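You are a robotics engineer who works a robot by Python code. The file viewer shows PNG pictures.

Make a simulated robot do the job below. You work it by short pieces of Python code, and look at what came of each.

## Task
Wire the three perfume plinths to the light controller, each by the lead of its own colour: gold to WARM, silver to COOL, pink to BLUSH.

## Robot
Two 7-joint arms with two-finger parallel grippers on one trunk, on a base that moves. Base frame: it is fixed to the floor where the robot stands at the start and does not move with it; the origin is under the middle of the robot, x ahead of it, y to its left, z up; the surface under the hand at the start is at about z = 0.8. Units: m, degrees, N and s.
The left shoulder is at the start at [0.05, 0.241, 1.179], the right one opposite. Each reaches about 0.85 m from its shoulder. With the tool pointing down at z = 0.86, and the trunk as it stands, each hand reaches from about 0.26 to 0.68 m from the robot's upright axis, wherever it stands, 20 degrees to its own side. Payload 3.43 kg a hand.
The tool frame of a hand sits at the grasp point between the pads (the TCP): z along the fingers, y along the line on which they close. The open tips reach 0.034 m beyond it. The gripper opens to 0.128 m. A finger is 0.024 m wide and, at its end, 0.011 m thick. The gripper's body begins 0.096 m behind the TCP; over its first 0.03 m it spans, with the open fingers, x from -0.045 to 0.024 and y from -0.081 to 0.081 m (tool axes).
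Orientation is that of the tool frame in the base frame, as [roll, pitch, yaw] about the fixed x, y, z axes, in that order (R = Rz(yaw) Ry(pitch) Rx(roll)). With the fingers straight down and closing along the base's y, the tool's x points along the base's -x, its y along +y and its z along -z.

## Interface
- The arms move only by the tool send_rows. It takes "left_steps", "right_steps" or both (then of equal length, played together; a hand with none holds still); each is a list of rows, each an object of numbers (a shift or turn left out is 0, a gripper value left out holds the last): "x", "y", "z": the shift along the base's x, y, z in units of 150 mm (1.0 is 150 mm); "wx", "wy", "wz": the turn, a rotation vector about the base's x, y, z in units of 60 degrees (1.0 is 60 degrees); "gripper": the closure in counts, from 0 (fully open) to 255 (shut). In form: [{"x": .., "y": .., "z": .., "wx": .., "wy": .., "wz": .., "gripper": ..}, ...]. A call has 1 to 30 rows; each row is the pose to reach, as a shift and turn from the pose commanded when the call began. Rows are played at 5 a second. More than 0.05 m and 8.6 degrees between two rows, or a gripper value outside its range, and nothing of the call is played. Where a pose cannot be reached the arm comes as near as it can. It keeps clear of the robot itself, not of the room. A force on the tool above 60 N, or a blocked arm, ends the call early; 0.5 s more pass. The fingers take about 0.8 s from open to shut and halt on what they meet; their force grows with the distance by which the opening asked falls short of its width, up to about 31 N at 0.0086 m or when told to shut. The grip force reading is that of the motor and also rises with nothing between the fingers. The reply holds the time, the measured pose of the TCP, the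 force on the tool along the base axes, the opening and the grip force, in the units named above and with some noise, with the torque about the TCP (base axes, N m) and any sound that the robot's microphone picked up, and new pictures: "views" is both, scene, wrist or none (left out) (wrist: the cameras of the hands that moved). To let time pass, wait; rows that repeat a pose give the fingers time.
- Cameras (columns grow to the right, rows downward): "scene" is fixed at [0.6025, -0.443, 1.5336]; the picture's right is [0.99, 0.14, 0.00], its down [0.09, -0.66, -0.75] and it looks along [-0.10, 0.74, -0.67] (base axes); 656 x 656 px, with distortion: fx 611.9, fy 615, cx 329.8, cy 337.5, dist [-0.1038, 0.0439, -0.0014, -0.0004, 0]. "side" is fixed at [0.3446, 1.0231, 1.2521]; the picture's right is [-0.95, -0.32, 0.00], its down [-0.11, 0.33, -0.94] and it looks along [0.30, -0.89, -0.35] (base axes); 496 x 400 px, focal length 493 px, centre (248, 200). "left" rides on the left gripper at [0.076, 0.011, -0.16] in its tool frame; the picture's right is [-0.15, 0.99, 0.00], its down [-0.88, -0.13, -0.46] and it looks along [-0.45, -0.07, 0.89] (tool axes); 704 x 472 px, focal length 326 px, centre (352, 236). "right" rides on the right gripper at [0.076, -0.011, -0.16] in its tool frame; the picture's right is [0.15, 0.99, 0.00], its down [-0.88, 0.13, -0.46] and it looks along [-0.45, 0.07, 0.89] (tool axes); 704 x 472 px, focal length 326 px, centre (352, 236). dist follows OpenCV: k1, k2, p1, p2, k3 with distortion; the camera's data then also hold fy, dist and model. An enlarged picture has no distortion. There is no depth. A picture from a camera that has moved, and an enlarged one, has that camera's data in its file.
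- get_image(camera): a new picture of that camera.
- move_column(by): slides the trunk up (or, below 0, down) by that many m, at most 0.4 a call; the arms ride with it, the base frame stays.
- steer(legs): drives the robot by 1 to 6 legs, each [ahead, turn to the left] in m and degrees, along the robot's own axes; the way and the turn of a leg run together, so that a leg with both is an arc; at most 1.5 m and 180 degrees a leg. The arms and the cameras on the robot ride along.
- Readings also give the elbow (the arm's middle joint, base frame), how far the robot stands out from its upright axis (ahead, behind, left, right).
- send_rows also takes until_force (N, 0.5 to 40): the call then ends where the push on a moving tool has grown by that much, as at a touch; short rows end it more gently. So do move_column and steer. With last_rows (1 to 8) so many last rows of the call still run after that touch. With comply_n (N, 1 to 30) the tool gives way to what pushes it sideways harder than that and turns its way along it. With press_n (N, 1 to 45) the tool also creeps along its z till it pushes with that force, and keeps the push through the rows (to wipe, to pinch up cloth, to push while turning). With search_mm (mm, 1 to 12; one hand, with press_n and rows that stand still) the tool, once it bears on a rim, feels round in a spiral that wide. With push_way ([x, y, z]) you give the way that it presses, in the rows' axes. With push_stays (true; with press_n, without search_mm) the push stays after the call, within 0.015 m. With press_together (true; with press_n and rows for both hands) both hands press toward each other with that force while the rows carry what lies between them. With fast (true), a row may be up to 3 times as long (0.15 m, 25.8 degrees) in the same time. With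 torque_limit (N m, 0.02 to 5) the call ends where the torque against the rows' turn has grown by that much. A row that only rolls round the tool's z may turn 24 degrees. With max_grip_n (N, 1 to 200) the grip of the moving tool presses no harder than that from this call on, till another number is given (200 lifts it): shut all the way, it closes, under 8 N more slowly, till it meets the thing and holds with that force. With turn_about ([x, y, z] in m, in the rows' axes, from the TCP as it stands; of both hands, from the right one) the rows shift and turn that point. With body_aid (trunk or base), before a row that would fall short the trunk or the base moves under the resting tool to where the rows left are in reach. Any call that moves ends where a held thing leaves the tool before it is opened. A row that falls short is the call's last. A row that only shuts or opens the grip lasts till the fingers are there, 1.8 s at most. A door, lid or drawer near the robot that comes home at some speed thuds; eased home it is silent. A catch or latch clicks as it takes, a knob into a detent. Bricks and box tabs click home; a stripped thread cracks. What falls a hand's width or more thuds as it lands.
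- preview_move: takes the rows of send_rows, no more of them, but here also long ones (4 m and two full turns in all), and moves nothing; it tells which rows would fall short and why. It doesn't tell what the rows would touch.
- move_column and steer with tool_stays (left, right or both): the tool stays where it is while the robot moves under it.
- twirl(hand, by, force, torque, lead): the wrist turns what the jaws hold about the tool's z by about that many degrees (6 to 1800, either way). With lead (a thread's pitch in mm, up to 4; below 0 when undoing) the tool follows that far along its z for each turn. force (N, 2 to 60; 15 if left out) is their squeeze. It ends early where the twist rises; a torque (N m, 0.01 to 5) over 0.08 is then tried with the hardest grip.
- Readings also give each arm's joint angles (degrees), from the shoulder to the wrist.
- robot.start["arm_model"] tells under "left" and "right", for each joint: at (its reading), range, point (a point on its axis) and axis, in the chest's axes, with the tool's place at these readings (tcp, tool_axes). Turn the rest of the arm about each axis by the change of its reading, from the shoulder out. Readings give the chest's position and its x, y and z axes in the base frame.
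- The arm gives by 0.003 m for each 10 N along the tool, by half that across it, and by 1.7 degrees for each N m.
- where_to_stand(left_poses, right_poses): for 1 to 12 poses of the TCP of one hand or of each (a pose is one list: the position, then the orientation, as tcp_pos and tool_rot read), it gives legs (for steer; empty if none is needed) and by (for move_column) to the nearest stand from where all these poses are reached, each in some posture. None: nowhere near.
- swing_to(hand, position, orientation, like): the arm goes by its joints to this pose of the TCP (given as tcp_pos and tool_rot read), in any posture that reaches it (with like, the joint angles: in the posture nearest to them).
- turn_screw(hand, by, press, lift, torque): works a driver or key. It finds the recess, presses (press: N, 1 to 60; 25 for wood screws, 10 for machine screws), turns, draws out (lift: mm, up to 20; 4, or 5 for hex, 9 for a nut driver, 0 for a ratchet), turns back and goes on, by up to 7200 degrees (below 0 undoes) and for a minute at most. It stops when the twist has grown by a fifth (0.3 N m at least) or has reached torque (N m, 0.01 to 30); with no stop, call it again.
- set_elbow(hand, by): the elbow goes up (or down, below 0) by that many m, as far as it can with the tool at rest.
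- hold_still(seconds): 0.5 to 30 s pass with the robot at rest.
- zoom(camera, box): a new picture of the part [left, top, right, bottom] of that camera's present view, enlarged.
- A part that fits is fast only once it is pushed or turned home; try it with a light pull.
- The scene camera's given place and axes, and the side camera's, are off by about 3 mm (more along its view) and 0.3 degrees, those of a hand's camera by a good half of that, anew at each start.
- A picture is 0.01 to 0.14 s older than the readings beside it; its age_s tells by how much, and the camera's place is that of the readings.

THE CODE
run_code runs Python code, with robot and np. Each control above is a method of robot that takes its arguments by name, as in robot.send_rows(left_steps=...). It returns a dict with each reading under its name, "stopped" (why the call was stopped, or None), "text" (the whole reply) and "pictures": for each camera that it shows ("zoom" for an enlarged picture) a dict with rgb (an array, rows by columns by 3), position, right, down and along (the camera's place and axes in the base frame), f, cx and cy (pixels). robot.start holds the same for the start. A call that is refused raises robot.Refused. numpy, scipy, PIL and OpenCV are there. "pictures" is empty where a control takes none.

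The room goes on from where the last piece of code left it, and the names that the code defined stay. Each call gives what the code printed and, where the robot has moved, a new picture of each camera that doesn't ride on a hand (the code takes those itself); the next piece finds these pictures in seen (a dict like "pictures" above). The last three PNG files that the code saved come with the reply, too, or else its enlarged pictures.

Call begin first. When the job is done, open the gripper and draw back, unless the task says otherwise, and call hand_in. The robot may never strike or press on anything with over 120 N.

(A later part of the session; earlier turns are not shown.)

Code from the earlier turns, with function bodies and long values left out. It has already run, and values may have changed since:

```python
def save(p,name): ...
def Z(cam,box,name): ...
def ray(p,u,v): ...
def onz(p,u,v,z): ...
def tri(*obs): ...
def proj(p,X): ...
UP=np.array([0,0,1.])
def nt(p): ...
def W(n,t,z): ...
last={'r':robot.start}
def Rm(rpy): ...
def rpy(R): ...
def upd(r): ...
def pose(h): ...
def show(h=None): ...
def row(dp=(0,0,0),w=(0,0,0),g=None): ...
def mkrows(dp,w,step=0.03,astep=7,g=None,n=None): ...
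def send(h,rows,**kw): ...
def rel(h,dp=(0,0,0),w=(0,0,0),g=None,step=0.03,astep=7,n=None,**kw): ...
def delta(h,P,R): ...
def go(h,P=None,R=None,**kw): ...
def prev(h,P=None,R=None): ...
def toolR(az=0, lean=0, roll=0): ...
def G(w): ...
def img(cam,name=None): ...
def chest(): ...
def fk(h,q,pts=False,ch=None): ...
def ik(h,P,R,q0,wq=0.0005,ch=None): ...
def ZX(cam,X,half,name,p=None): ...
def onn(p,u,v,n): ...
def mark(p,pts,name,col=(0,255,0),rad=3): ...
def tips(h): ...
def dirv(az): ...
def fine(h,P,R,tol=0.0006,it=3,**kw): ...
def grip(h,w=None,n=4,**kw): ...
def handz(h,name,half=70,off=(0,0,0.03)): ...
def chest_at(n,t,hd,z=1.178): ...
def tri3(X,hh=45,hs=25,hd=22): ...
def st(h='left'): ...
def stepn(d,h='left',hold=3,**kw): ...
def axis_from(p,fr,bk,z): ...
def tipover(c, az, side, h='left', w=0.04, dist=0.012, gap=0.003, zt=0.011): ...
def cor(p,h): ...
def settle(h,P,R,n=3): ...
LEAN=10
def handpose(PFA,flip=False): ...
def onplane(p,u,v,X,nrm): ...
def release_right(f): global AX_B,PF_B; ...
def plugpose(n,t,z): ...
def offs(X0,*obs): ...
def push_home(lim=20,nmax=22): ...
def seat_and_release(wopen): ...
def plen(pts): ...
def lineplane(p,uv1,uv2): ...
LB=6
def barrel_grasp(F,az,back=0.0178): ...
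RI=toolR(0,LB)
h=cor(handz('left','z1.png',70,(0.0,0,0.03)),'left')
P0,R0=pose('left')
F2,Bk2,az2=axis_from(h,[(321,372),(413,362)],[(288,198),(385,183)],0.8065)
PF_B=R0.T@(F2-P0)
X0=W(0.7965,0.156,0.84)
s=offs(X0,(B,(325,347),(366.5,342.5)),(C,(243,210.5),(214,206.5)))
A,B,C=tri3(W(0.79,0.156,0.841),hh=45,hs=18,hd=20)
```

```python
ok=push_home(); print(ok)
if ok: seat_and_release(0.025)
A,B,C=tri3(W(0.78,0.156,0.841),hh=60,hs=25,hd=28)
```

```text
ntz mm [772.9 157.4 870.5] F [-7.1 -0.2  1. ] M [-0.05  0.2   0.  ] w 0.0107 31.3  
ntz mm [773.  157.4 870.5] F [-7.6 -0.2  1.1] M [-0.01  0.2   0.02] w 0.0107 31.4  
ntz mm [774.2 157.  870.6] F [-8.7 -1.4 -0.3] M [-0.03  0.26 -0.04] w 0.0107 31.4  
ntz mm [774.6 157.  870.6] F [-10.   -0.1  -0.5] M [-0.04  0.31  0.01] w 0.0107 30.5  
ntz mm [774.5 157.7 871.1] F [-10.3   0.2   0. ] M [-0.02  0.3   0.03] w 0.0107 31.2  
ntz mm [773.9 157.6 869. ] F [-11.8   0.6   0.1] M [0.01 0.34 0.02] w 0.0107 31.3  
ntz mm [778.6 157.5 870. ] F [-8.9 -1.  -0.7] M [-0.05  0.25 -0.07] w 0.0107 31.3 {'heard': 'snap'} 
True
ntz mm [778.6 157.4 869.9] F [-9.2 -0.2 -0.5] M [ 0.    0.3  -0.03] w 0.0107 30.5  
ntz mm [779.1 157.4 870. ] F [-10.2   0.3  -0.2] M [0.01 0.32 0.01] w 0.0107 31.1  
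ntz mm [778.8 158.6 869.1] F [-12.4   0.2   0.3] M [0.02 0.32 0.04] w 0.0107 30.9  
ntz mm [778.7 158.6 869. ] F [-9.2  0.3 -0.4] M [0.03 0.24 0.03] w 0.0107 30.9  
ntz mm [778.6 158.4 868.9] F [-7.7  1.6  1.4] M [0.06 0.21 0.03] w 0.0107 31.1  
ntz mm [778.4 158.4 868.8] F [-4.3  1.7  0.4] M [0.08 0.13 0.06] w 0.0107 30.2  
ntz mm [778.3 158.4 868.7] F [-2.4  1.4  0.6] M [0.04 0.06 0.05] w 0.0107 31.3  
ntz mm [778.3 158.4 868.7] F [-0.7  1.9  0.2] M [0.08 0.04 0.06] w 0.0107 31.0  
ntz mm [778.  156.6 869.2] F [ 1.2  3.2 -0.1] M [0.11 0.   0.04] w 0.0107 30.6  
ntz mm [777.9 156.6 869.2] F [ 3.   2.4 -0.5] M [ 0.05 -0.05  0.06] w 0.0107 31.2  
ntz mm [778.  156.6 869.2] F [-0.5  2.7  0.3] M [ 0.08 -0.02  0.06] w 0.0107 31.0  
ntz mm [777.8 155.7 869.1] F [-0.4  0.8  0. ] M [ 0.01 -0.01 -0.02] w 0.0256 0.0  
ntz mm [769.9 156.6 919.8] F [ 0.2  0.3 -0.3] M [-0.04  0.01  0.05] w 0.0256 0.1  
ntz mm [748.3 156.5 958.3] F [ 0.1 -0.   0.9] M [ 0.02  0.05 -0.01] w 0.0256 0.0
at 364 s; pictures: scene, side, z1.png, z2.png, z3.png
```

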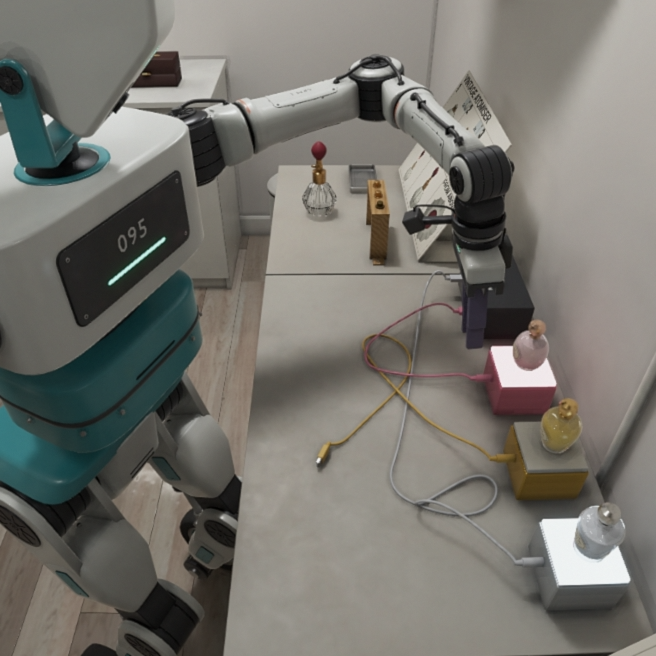

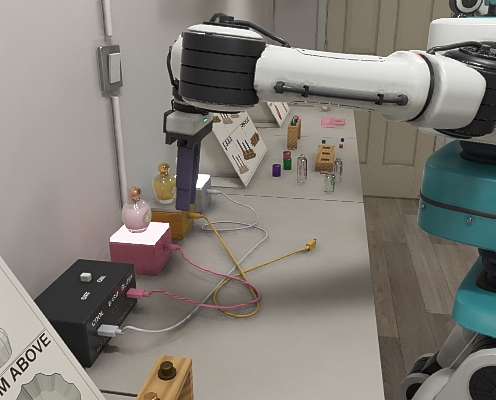

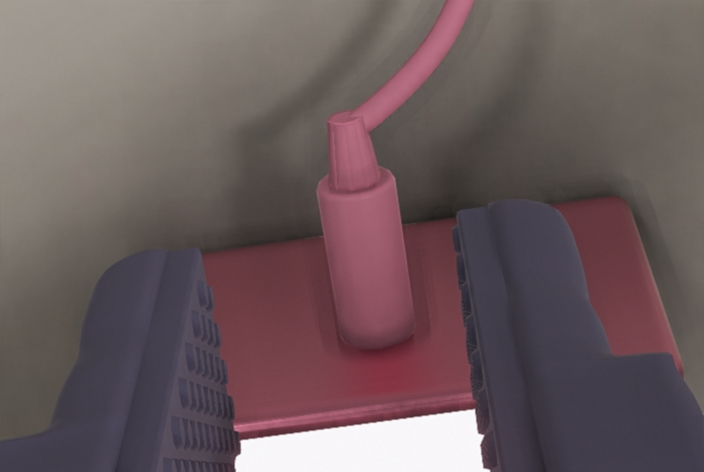

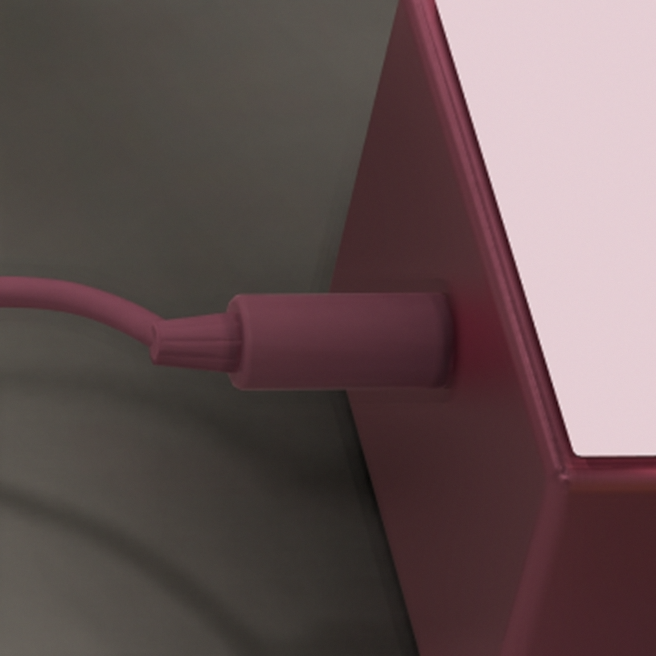

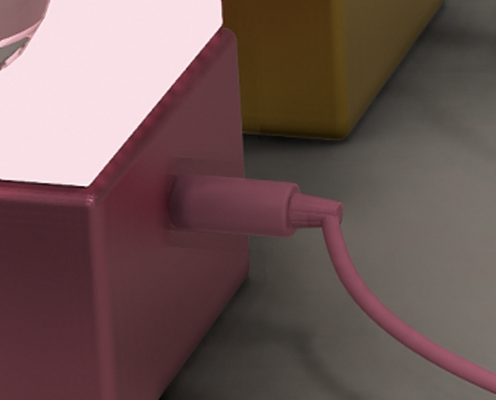

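```python
go('left',W(0.60,0.22,1.03),toolR(-10,0))
r=upd(robot.steer(legs=[[0,33]])); print(r['stopped'],r['robot x, y, heading'],r['chest position'],r['trunk travel left (down, up)']); show()
a2=Z('scene',[300,290,490,480],'z1.png'); a3=Z('side',[130,200,330,360],'z2.png')
qR=np.array(last['r']['right_joint angles']); q=np.array([85,35,-95,115,85,-85,-160.])
for P,az_ in [(W(0.519,0.008,0.837),250),(W(0.49,0.03,0.88),215),(W(0.47,0.10,0.90),160),(W(0.48,0.18,0.91),100),(W(0.55,0.26,0.92),45),(W(0.64,0.26,0.93),10)]:
    q,e1,e2=ik('right',P,toolR(az_,0),q); print(az_,q,e1,e2)
```

```text
None [0.1682, 0.1349, 15.0] [0.1658, 0.1371, 1.1592] [-0.331, 0.07]
left ntz [0.4748 0.4296 1.0348] rpy [-179.7, -0.2, -149.3] F(ntz) [ 0.1 -0.2 -0.1] M [-0.01  0.01 -0.02] w 0.0256 gf 0.0 q [113.4, 70.7, -91.7, 128.8, 109.2, -100.5, 75.5]
right ntz [ 0.4607 -0.2739  1.0486] rpy [-179.7, -0.3, -170.2] F(ntz) [ 0.9 -0.1  0.7] M [ 0.01 -0.01  0.  ] w 0.0187 gf 0.0 q [76.4, 107.4, -49.4, 132.9, 112.4, -107.3, 35.6]
250 [  81.3   42.9  -99.5  128.6   75.3  -82.1 -156.1] 0.0 0.0
215 [  83.9   38.3  -93.9  133.5   81.3  -87.8 -112.7] 0.0 0.0
160 [ 84.   22.3 -89.7 127.6  84.4 -91.8 -48. ] 0.0 0.0
100 [ 83.6   7.5 -87.2 112.4  84.9 -94.3  11.3] 0.0 0.0
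45 [ 84.6  -4.9 -84.9  84.5  84.1 -95.   50.7] 0.0 0.0
10 [ 86.4  -7.1 -83.2  64.4  83.6 -95.   67.8] 0.0 0.0
at 368 s; pictures: scene, side, z1.png, z2.png
```

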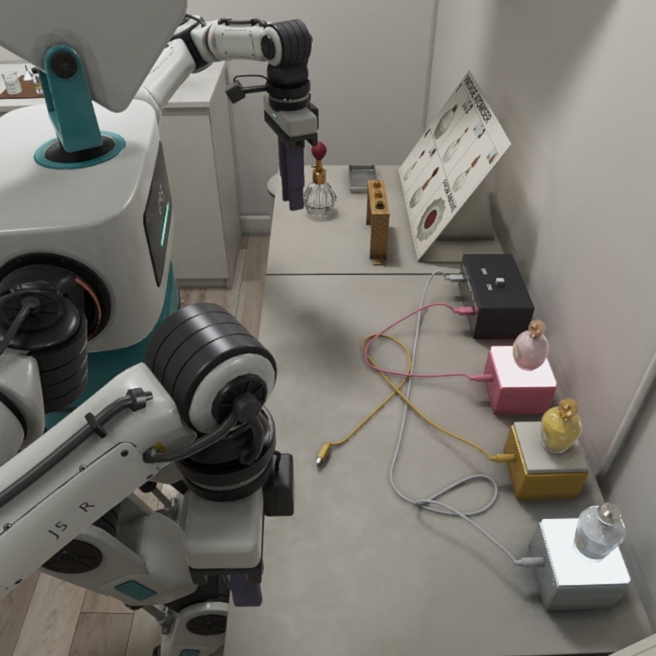

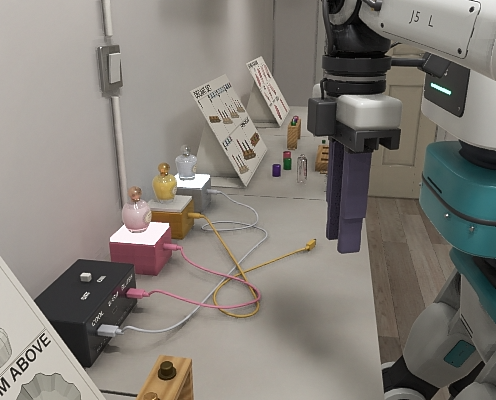

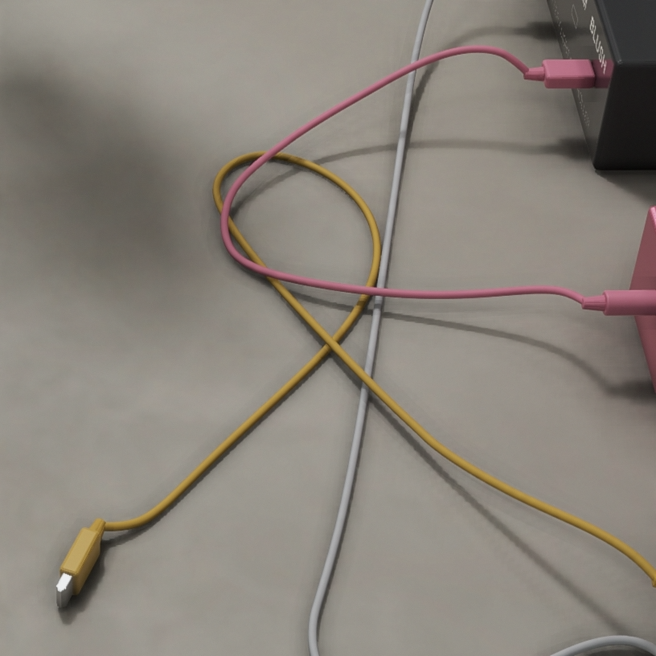

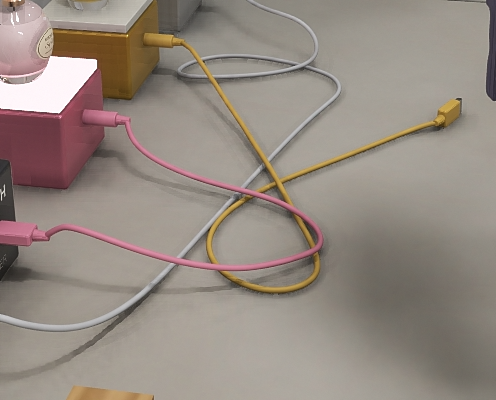

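```python
upd(robot.move_column(by=0.02))
prev('right',W(0.53,-0.08,1.0),toolR(110,0))
go('right',W(0.53,-0.08,1.0),toolR(110,0),g=G(0.022)); show('right')
prev('right',W(0.52,0.01,0.95),toolR(248,0))
go('right',W(0.52,0.01,0.95),toolR(248,0)); go('right',W(0.52,0.012,0.875),toolR(248,0),step=0.012); show('right')
A=ZX('right',W(0.526,0.03,0.81),70,'z1.png')
```

```text
every row is in reach
right ntz [ 0.5303 -0.0795  1.001 ] rpy [179.9, -0.2, -61.6] F(ntz) [ 0.5 -0.5  0.3] M [ 0.01 -0.04  0.01] w 0.0221 gf 0.0 q [78.7, 59.8, -64.4, 133.6, 96.9, -105.6, -29.9]
every row is in reach
right ntz [0.5191 0.0126 0.8734] rpy [-179.6, 0.1, 76.1] F(ntz) [-0.6  0.2  0.2] M [0.   0.01 0.01] w 0.0221 gf 0.0 q [67.9, 42.5, -82.4, 128.6, 72.8, -94.0, -156.7]
at 378 s; pictures: scene, side, z1.png
```

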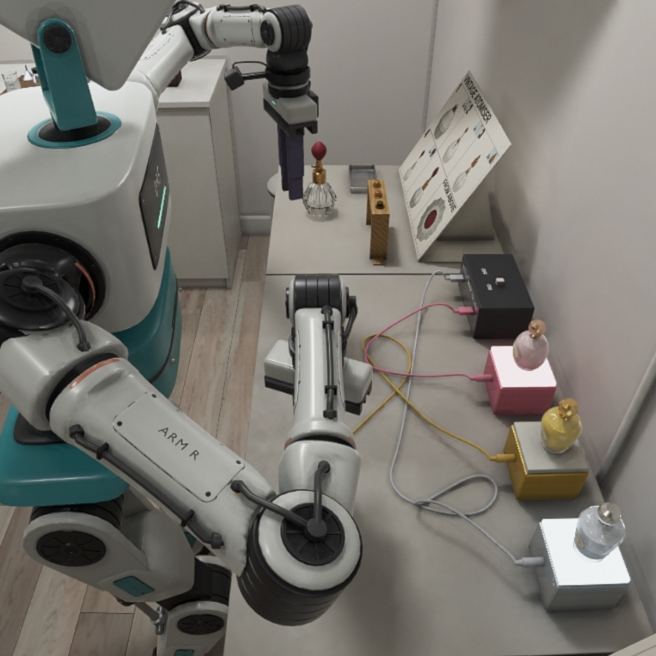

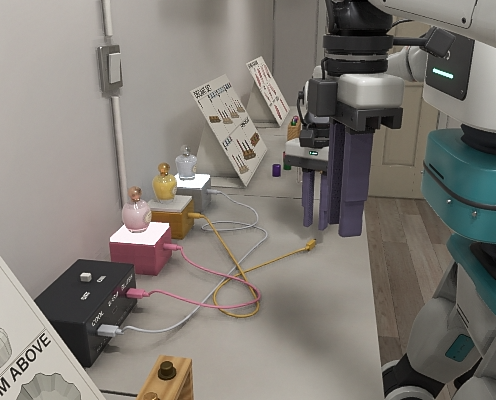

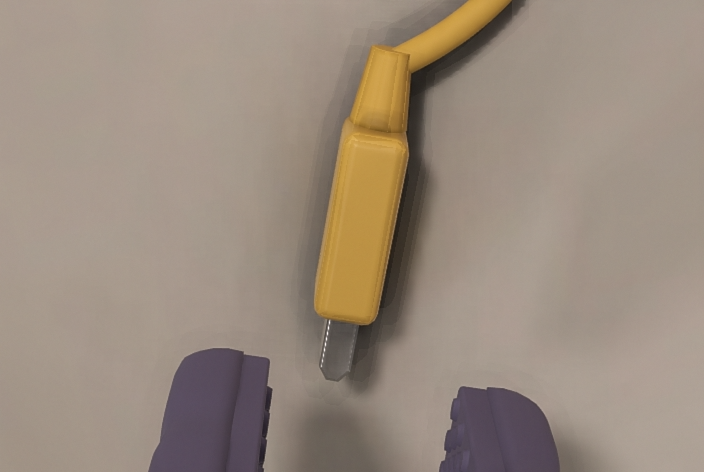

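```python
Ac=cor(A,'right')
F,Bk,az=axis_from(Ac,[(317,318),(374,325)],[(346,140),(408,147)],0.8165)
P=F+dirv(az)*0.0135; P[2]=0.8367
go('right',P+0.02*UP,toolR(az,0),step=0.01); settle('right',P,toolR(az,0)); st('right')
h=handz('right','z1.png',70,(0.015,0,0.03))
```

```text
front [0.5211 0.0224 0.8165] back [0.5306 0.0445 0.8165] len 0.024 az -113.3 width 0.0078
err mm [-0.3 -0.6  0.6] deg [-0.2   0.3   0.16]
ntz mm [516.1  10.7 836.1] F [-0.1  0.4 -0.3] M [ 0.01 -0.01  0.03] w 0.0221 0.1
at 381 s; pictures: scene, side, z1.png
```

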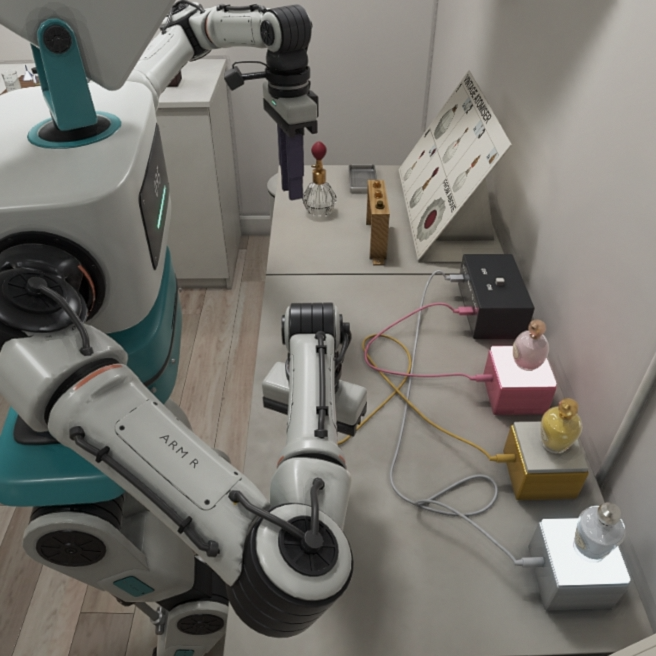

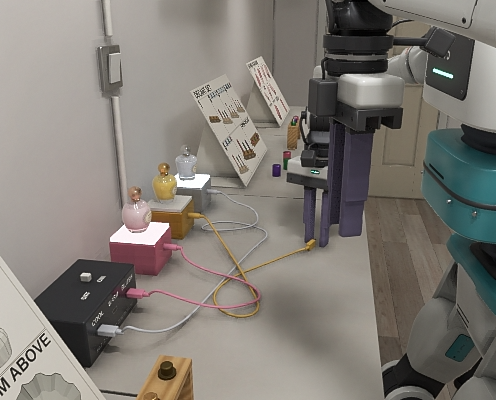

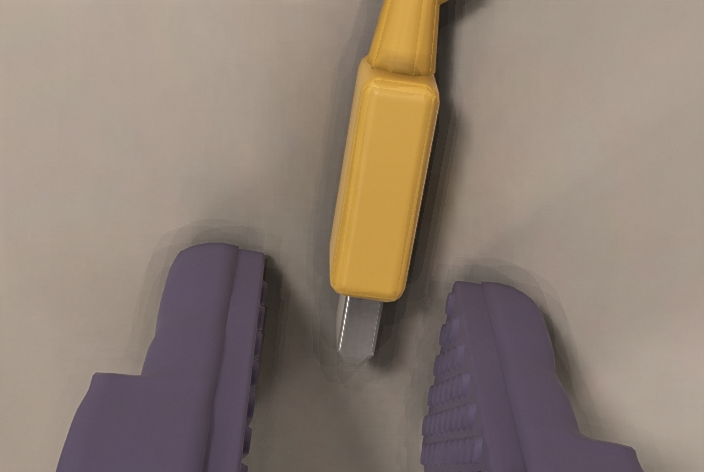

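```python
send('right',[row(dirv(az)*0.0008)]*2)
grip('right'); st('right'); P0,R0=pose('right')
h=cor(handz('right','z1.png',70,(0.015,0,0.03)),'right')
rel('right',[0,0,0.025],step=0.008); st('right')
h2=handz('right','z2.png',70,(0.015,0,0.03))
```

```text
ntz mm [516.3   9.5 836.5] F [ 0.2  0.  -0. ] M [-0.   -0.01  0.01] w 0.0034 31.3  
ntz mm [514.5  10.2 860.6] F [-0.4 -0.4 -0.6] M [ 0.02 -0.    0.  ] w 0.0034 31.5
at 384 s; pictures: scene, side, z1.png, z2.png
```

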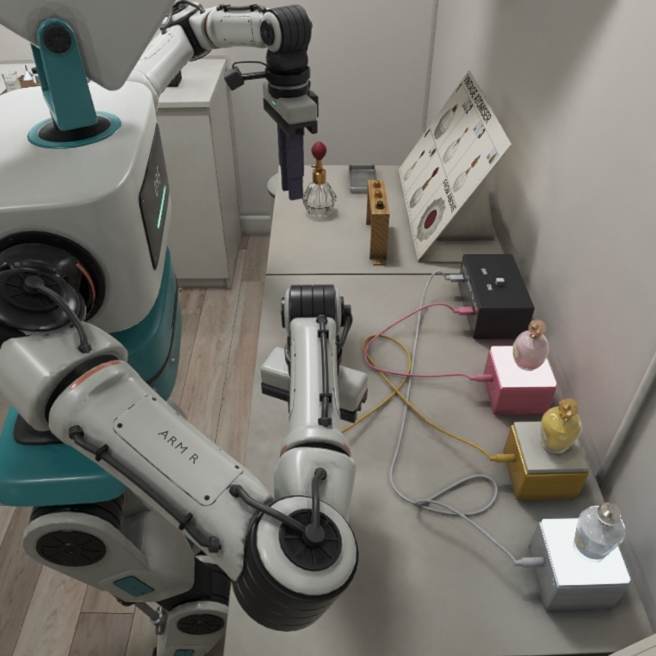

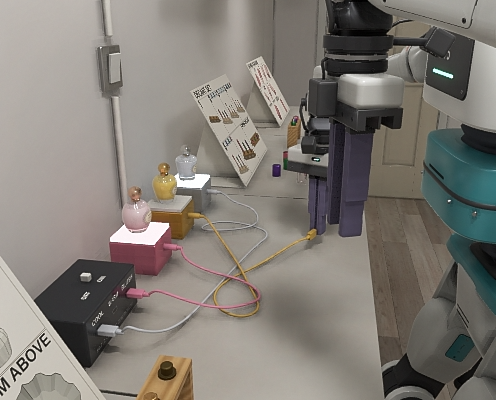

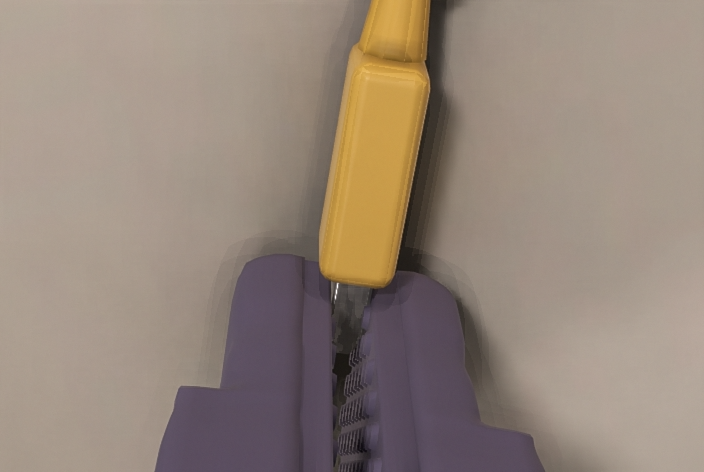

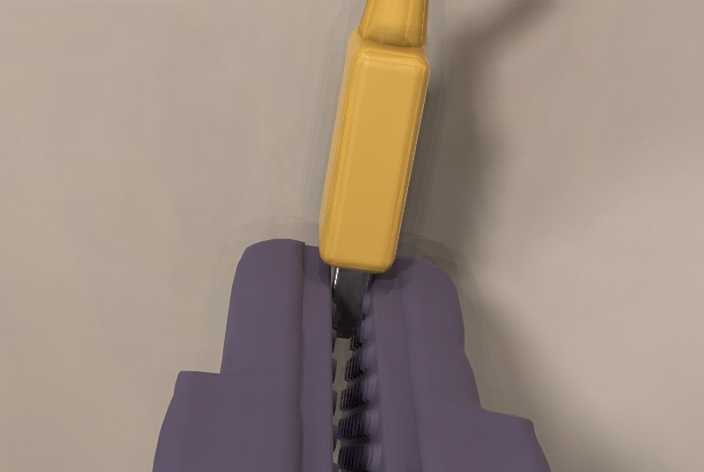

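```python
F2,Bk2,az2=axis_from(h,[(323,278),(392,286)],[(353,70),(426,77)],0.8165)
PF_A=R0.T@(F2-0.008*UP-P0); print(PF_A); PF_A[1]=0
go('left',W(0.48,0.50,1.07),toolR(15,0))
for P,az_ in [(W(0.48,0.05,0.865),205),(W(0.47,0.13,0.87),155),(W(0.49,0.21,0.875),105)]:
    r=go('right',P,toolR(az_,0),step=0.012,astep=5); st('right')
img('right','z1.png');
```

```text
front [0.5205 0.0236 0.8165] back [0.5298 0.0459 0.8165] len 0.0241 az -112.8 width 0.0081
[ 0.0145 -0.0016  0.0281]
ntz mm [480.6  48.1 864. ] F [ 0.4 -0.6 -0.1] M [-0.03  0.01  0.03] w 0.0034 31.2  
ntz mm [468.9 132.2 870.7] F [ 0.5  0.4 -0.1] M [0.03 0.02 0.  ] w 0.0034 31.2  
ntz mm [490.1 209.9 875.4] F [ 0.2  0.7 -0.5] M [ 0.03 -0.02  0.  ] w 0.0034 30.8
at 393 s; pictures: scene, side, z1.png
```

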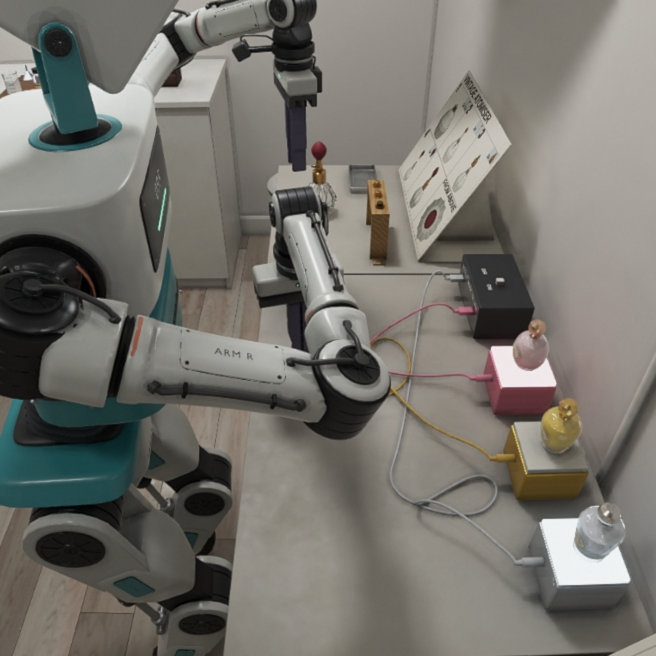

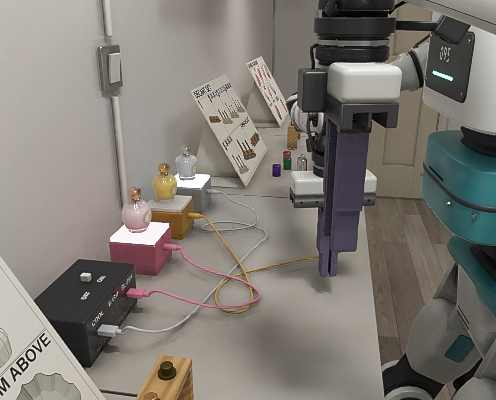

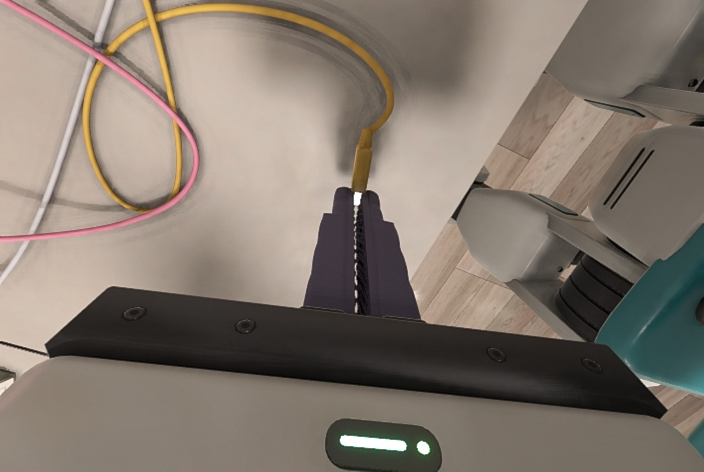

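```python
go('right',W(0.56,0.27,0.89),toolR(60,0),step=0.012,astep=5); st('right')
AZ=20; H=W(0.635,0.29,0.895); RA=toolR(AZ,0,45)
prev('right',H-RA@PF_A,RA)
go('right',H-RA@PF_A,RA,step=0.012,astep=4); st('right')
handz('right','z1.png',110,(0.015,0,0.03)); a3=Z('side',[130,180,330,340],'z2.png')
Hf,f,RB,PB=handpose(PF_A); print(nt(Hf))
prev('left',PB-0.10*RB[:,2],RB); q,e1,e2=ik('left',PB,RB,last['r']['left_joint angles']); print(q,e1,e2,[nt(x) for x in fk('left',q,True)[2][3:]])
```

```text
ntz mm [559.3 269.8 890.1] F [-0.3 -1.1 -0.7] M [-0.01 -0.01  0.  ] w 0.0034 31.2  
every row is in reach
ntz mm [657.  274.9 914.8] F [-0.6 -0.   0.1] M [ 0.   -0.06  0.  ] w 0.0034 31.2  
[0.6366 0.2886 0.8951]
every row is in reach
[ 76.4  65.9 -95.4 119.9  86.  -32.4  66.9] 0.0 0.0 [array([0.3116, 0.6454, 1.1466]), array([0.387 , 0.5881, 1.1211]), array([0.5176, 0.4377, 1.0769]), array([0.5393, 0.4049, 1.0385])]
at 398 s; pictures: scene, side, z1.png, z2.png
```

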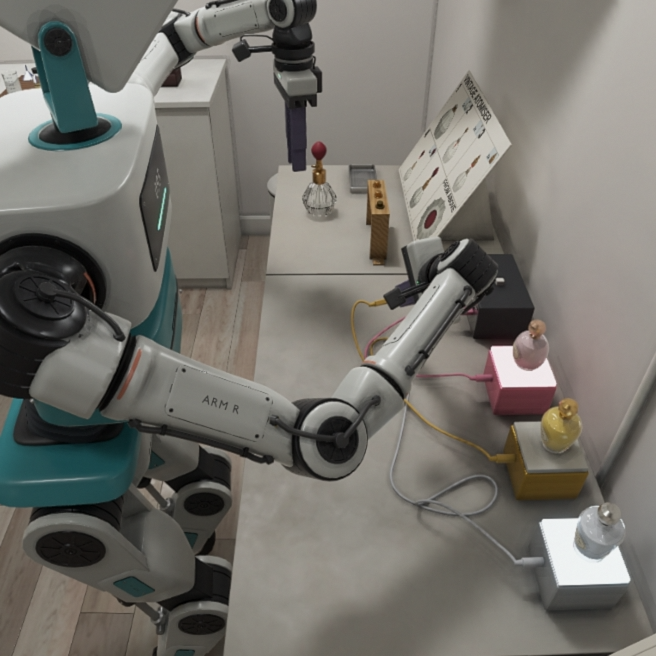

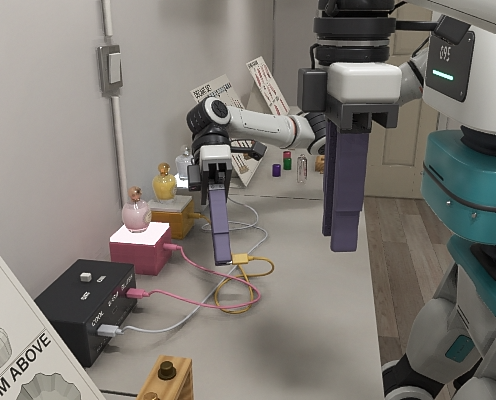

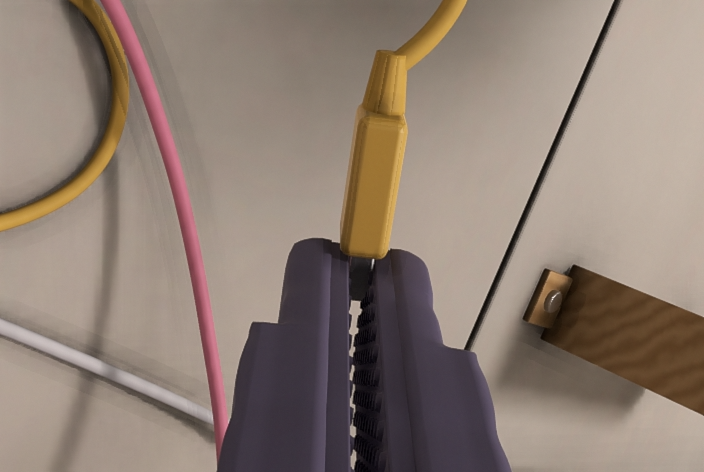

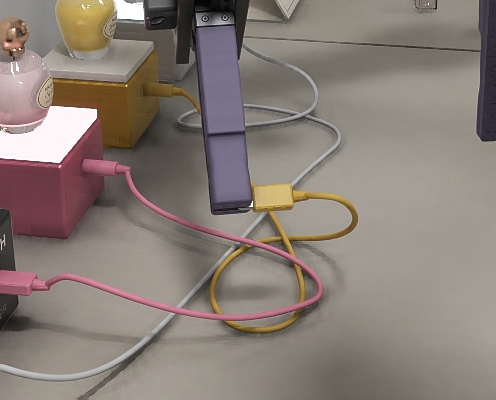

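```python
go('left',PB-0.10*RB[:,2],RB,g=G(0.034)); go('left',PB-0.04*RB[:,2],RB,step=0.015); go('left',PB-0.017*RB[:,2]-0.001*f,RB,step=0.006); show('left')
A=ZX('left',Hf-0.012*f,80,'z1.png'); Bq=ZX('right',Hf-0.012*f,90,'z2.png')
```

```text
left ntz [0.605  0.3061 0.9206] rpy [-134.5, 6.7, -144.8] F(ntz) [ 0.5 -0.4 -0.5] M [-0.01  0.03 -0.02] w 0.0339 gf 0.1 q [84.5, 67.7, -103.7, 120.8, 90.6, -30.1, 64.2]
at 403 s; pictures: scene, side, z1.png, z2.png
```

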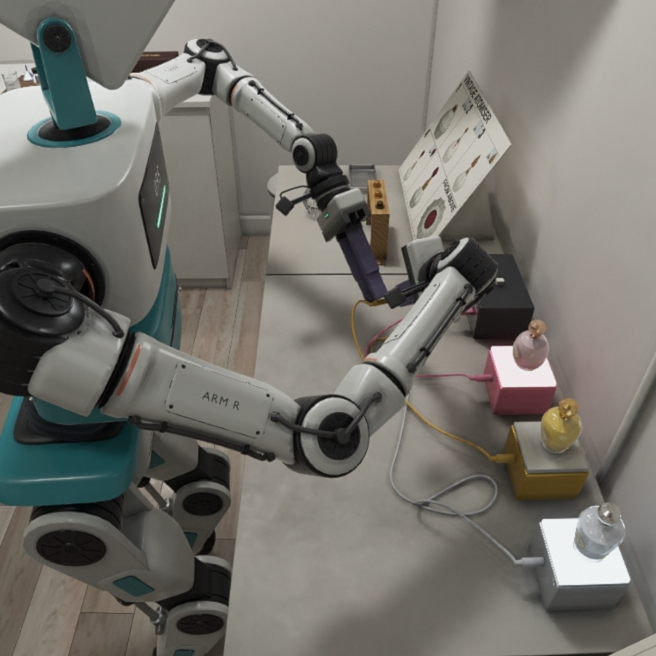

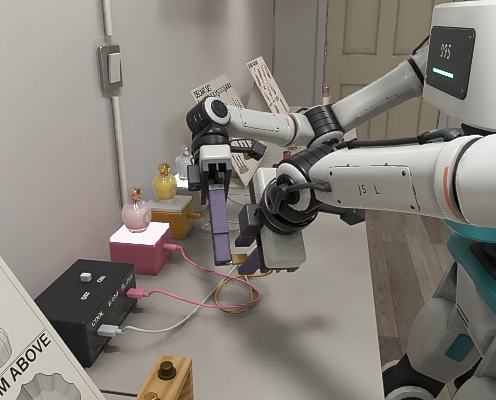

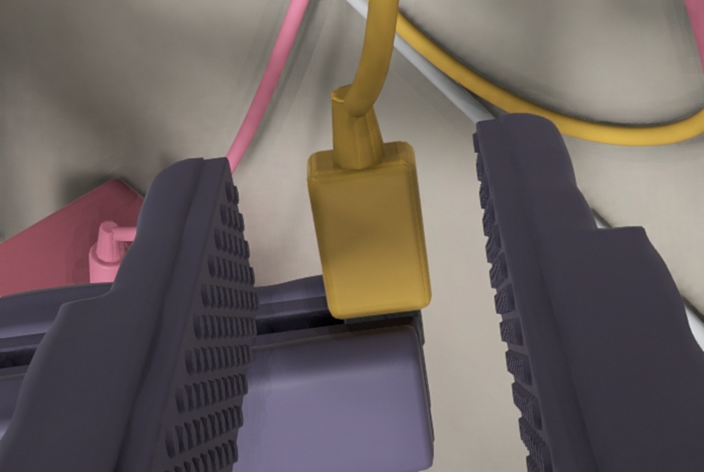

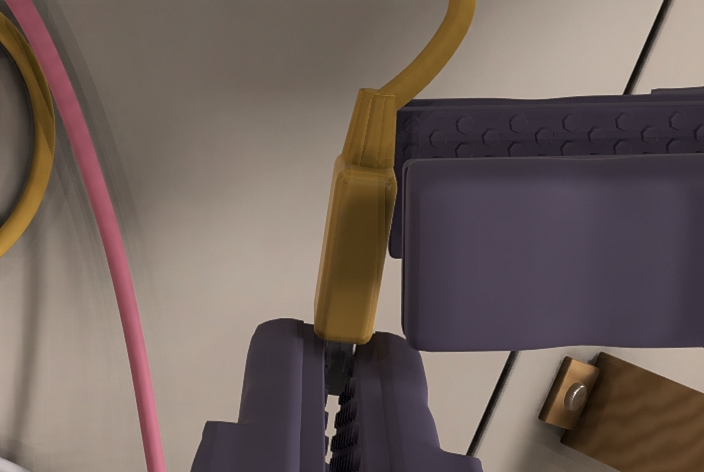

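```python
Ac=cor(A,'left'); Bc=cor(Bq,'right')
Hf,f,RB,PB=handpose(PF_A); PR,RR=pose('right'); u=-RR[:,2]; l=np.cross(u,f); M=np.array([f,u,l])
cs=np.array([M@(onplane(Ac,*uv,Hf+0.0043*l,l)-Hf) for uv in [(328,319),(433,307),(307,177),(418,163)]]); print((cs*1000).round(1))
X,e=tri((Ac,328,319),(Bc,373,345)); print((M@(X-Hf)*1000).round(1),e)
print('left rel. to goal',(M@(pose('left')[0]-PB)*1000).round(1))
du=cs[:,1].mean(); print(du)
PB2=PB+du*u-0.0015*f
settle('left',PB2-0.015*RB[:,2],RB)
Bq=ZX('right',Hf-0.012*f,90,'z2.png')
```

```text
[[ -1.3   5.7   4.3]
 [ -1.  -10.4   4.3]
 [-26.3   4.8   4.3]
 [-26.1 -11.1   4.3]]
[-0.4  5.9  3.8] [0.0005, 0.0005]
left rel. to goal [-2.7 -1.2 14.3]
-0.002752261412413516
err mm [-0.3 -0.3 -1.3] deg [-0.08 -0.07 -0.08]
at 405 s; pictures: scene, side, z2.png
```

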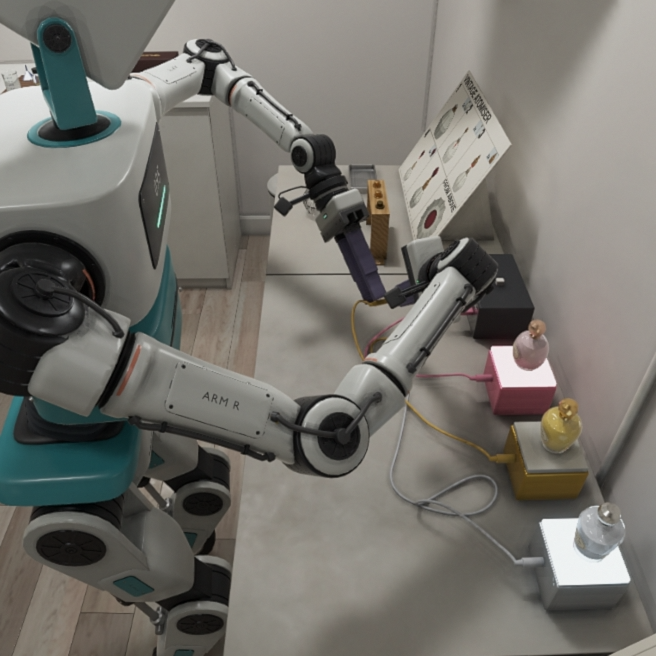

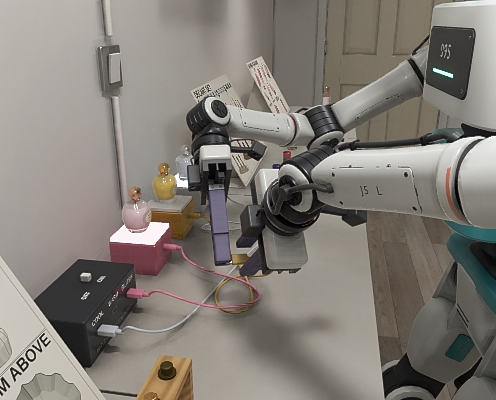

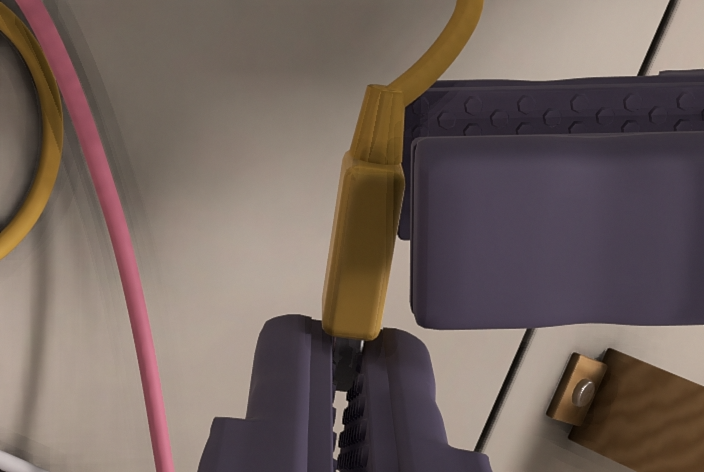

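```python
rel('left',0.015*RB[:,2]-0.0007*f,n=5); st('left'); st('right')
A=ZX('left',Hf-0.012*f,80,'z1.png')
send('left',[row(g=G(0.022))]*2); grip('left'); st('left'); st('right')
Bq=ZX('right',Hf-0.012*f,90,'z2.png')
A=ZX('left',Hf-0.012*f,80,'z3.png')
```

```text
ntz mm [608.8 296.9 909.5] F [-0.3  0.7 -0.4] M [-0.01 -0.05  0.  ] w 0.0339 0.1  
ntz mm [657.6 274.6 914.4] F [ 0.3 -0.  -0.2] M [ 0.01 -0.02 -0.02] w 0.0034 31.2  
ntz mm [608.8 296.4 909.9] F [-0.  -0.3  0.4] M [-0.03 -0.07 -0.03] w 0.0148 31.1  
ntz mm [656.5 274.6 914.3] F [-0.   0.6 -0.6] M [ 0.01 -0.    0.  ] w 0.0034 31.2
at 409 s; pictures: scene, side, z1.png, z2.png, z3.png
```

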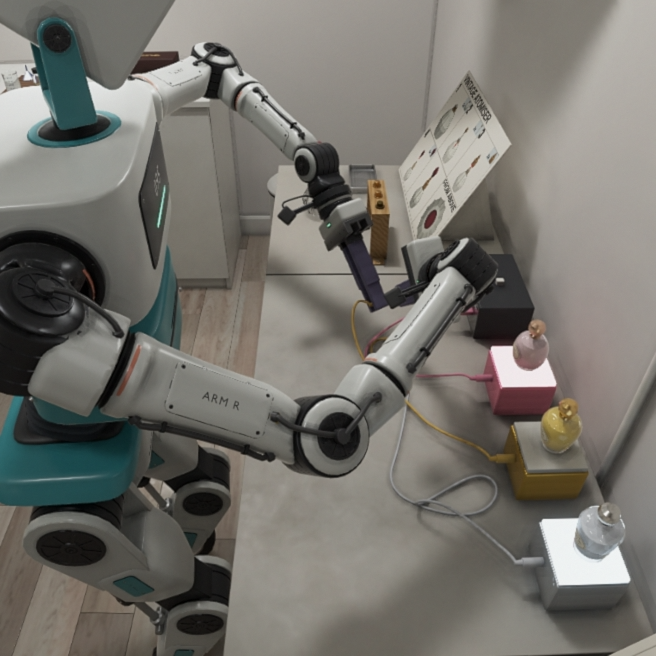

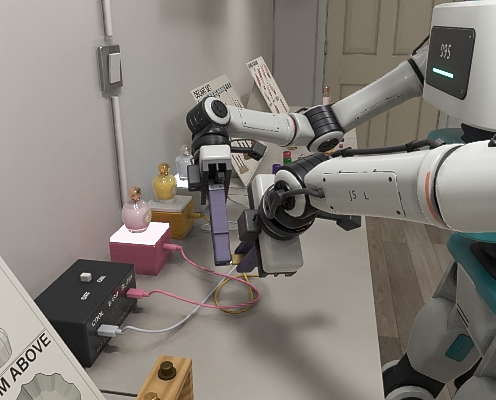

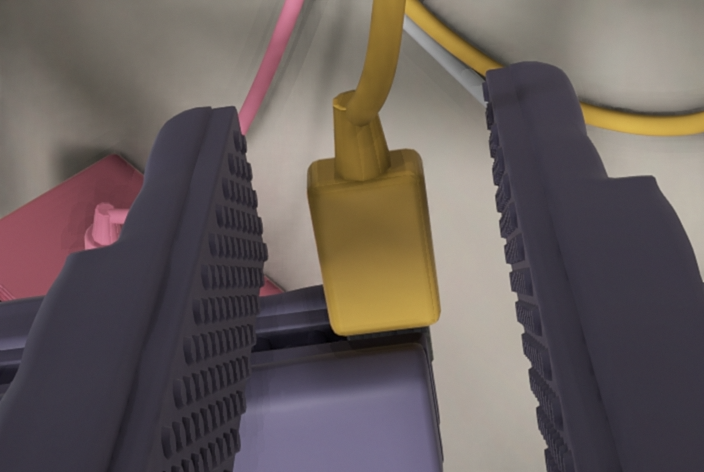

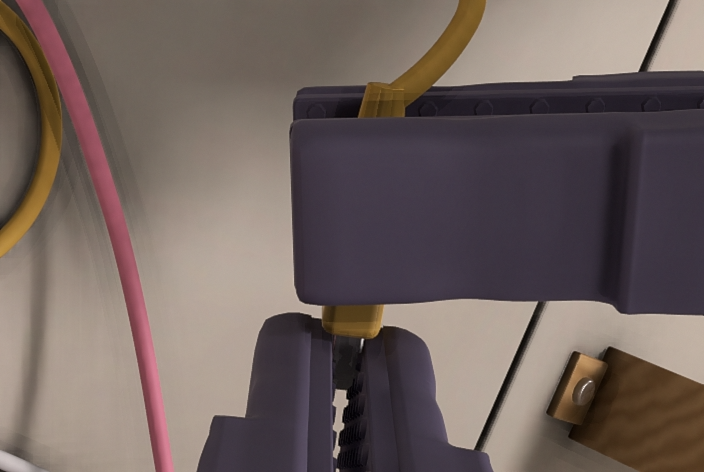

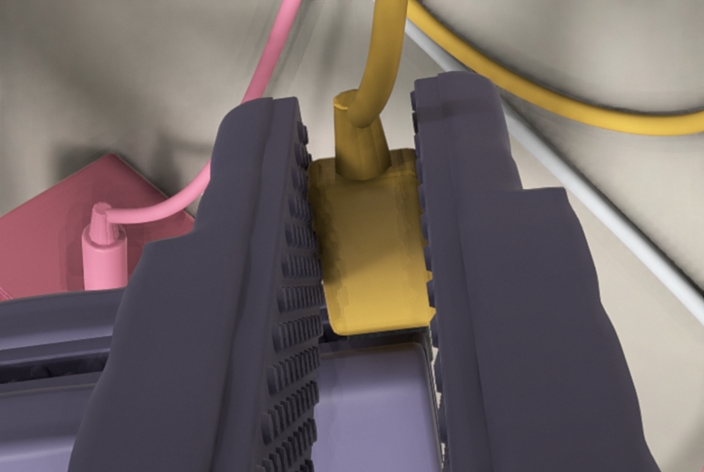

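```python
Hf=Hf+du*u-0.0008*f
release_right(f); PF_B[1]=0
go('right',W(0.60,0.03,1.05),toolR(0,0,20)); go('right',W(0.45,-0.28,1.05),toolR(0,0))
RI=toolR(0,LEAN)
go('left',plugpose(0.70,0.35,0.89),toolR(5,LEAN,-10),step=0.012,astep=4); st()
save(img('scene'),'z1.png')
go('left',plugpose(0.772,0.377,0.88),RI,step=0.008); st()
a2=Z('scene',[320,240,520,440],'z2.png'); img('left','z3.png');
```

```text
plug in left [-0.019   0.0013  0.0267] [-0.9847 -0.0016  0.1742]
ntz mm [656.5 274.6 914.8] F [ 0.2  0.2 -0.3] M [ 0.02 -0.01  0.02] w 0.0185 0.0  
ntz mm [684.4 233.4 966.4] F [0.5 0.3 0.5] M [0.03 0.02 0.01] w 0.0185 0.1  
ntz mm [608.7 296.5 909.8] F [-0.7 -1.   0.3] M [ 0.02 -0.01  0.02] w 0.0148 31.1  
ntz mm [677.3 349.1 913.8] F [ 0.3 -0.7 -0.9] M [ 0.02 -0.02  0.01] w 0.0148 30.9  
ntz mm [748.  376.5 901.8] F [-0.2 -0.1  0.5] M [ 0.01 -0.   -0.01] w 0.0148 30.6
at 422 s; pictures: scene, side, z1.png, z2.png, z3.png
```

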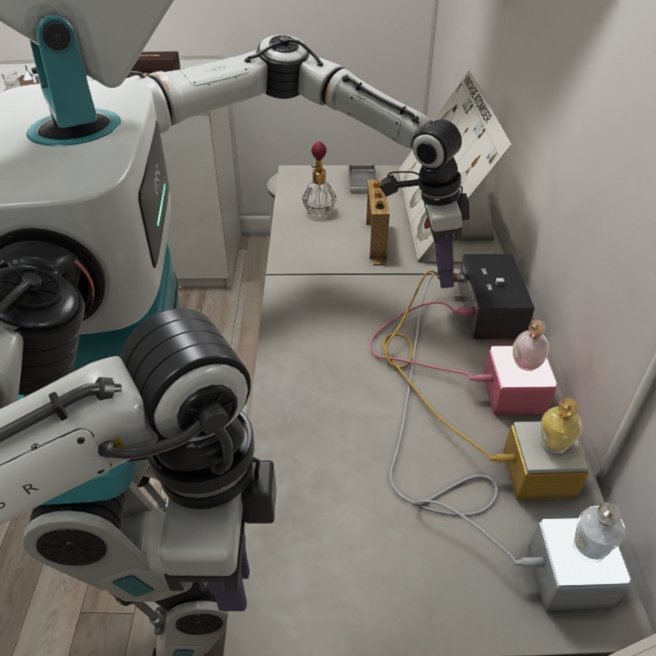

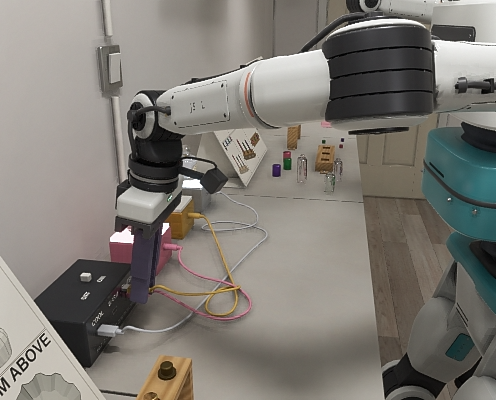

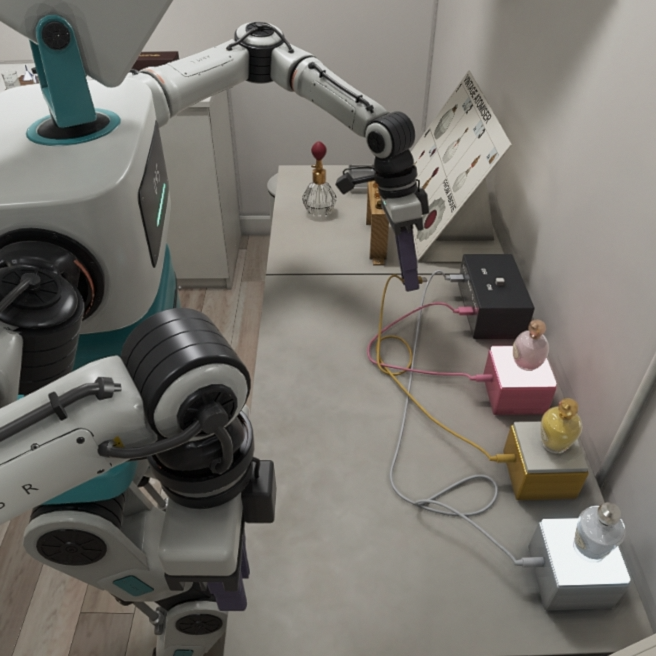

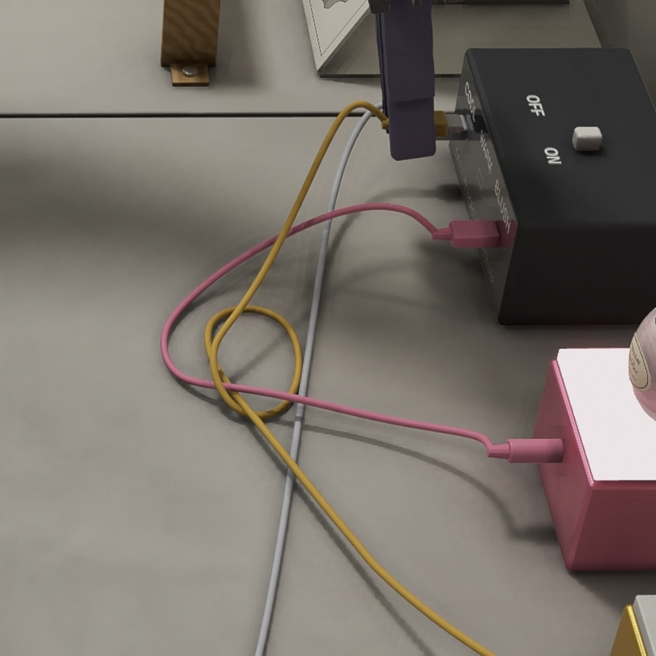

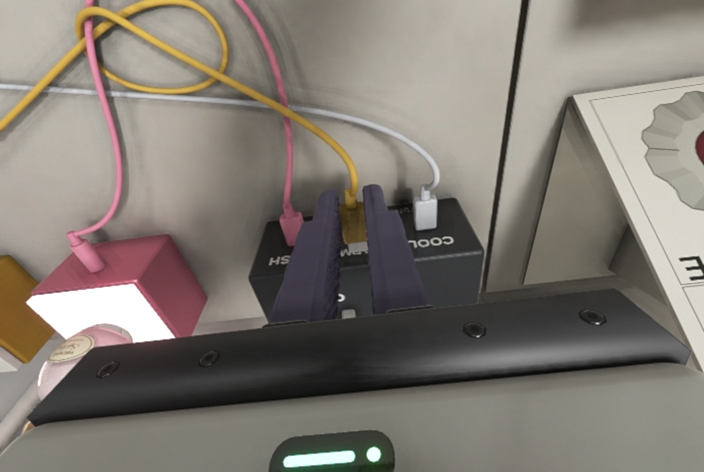

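```python
go('left',plugpose(0.775,0.377,0.85),RI,step=0.006)
go('left',plugpose(0.780,0.377,0.8405),RI,step=0.004); upd(robot.hold_still(seconds=0.5)); st()
X0=W(0.7965,0.376,0.84)
A,B,C=tri3(W(0.79,0.376,0.841),hh=45,hs=18,hd=27)
```

```text
ntz mm [756.8 375.9 866.5] F [ 0.3  0.1 -0.5] M [-0.04  0.04 -0.01] w 0.0148 31.0
at 425 s; pictures: scene, side, z1.png, z2.png, z3.png
```

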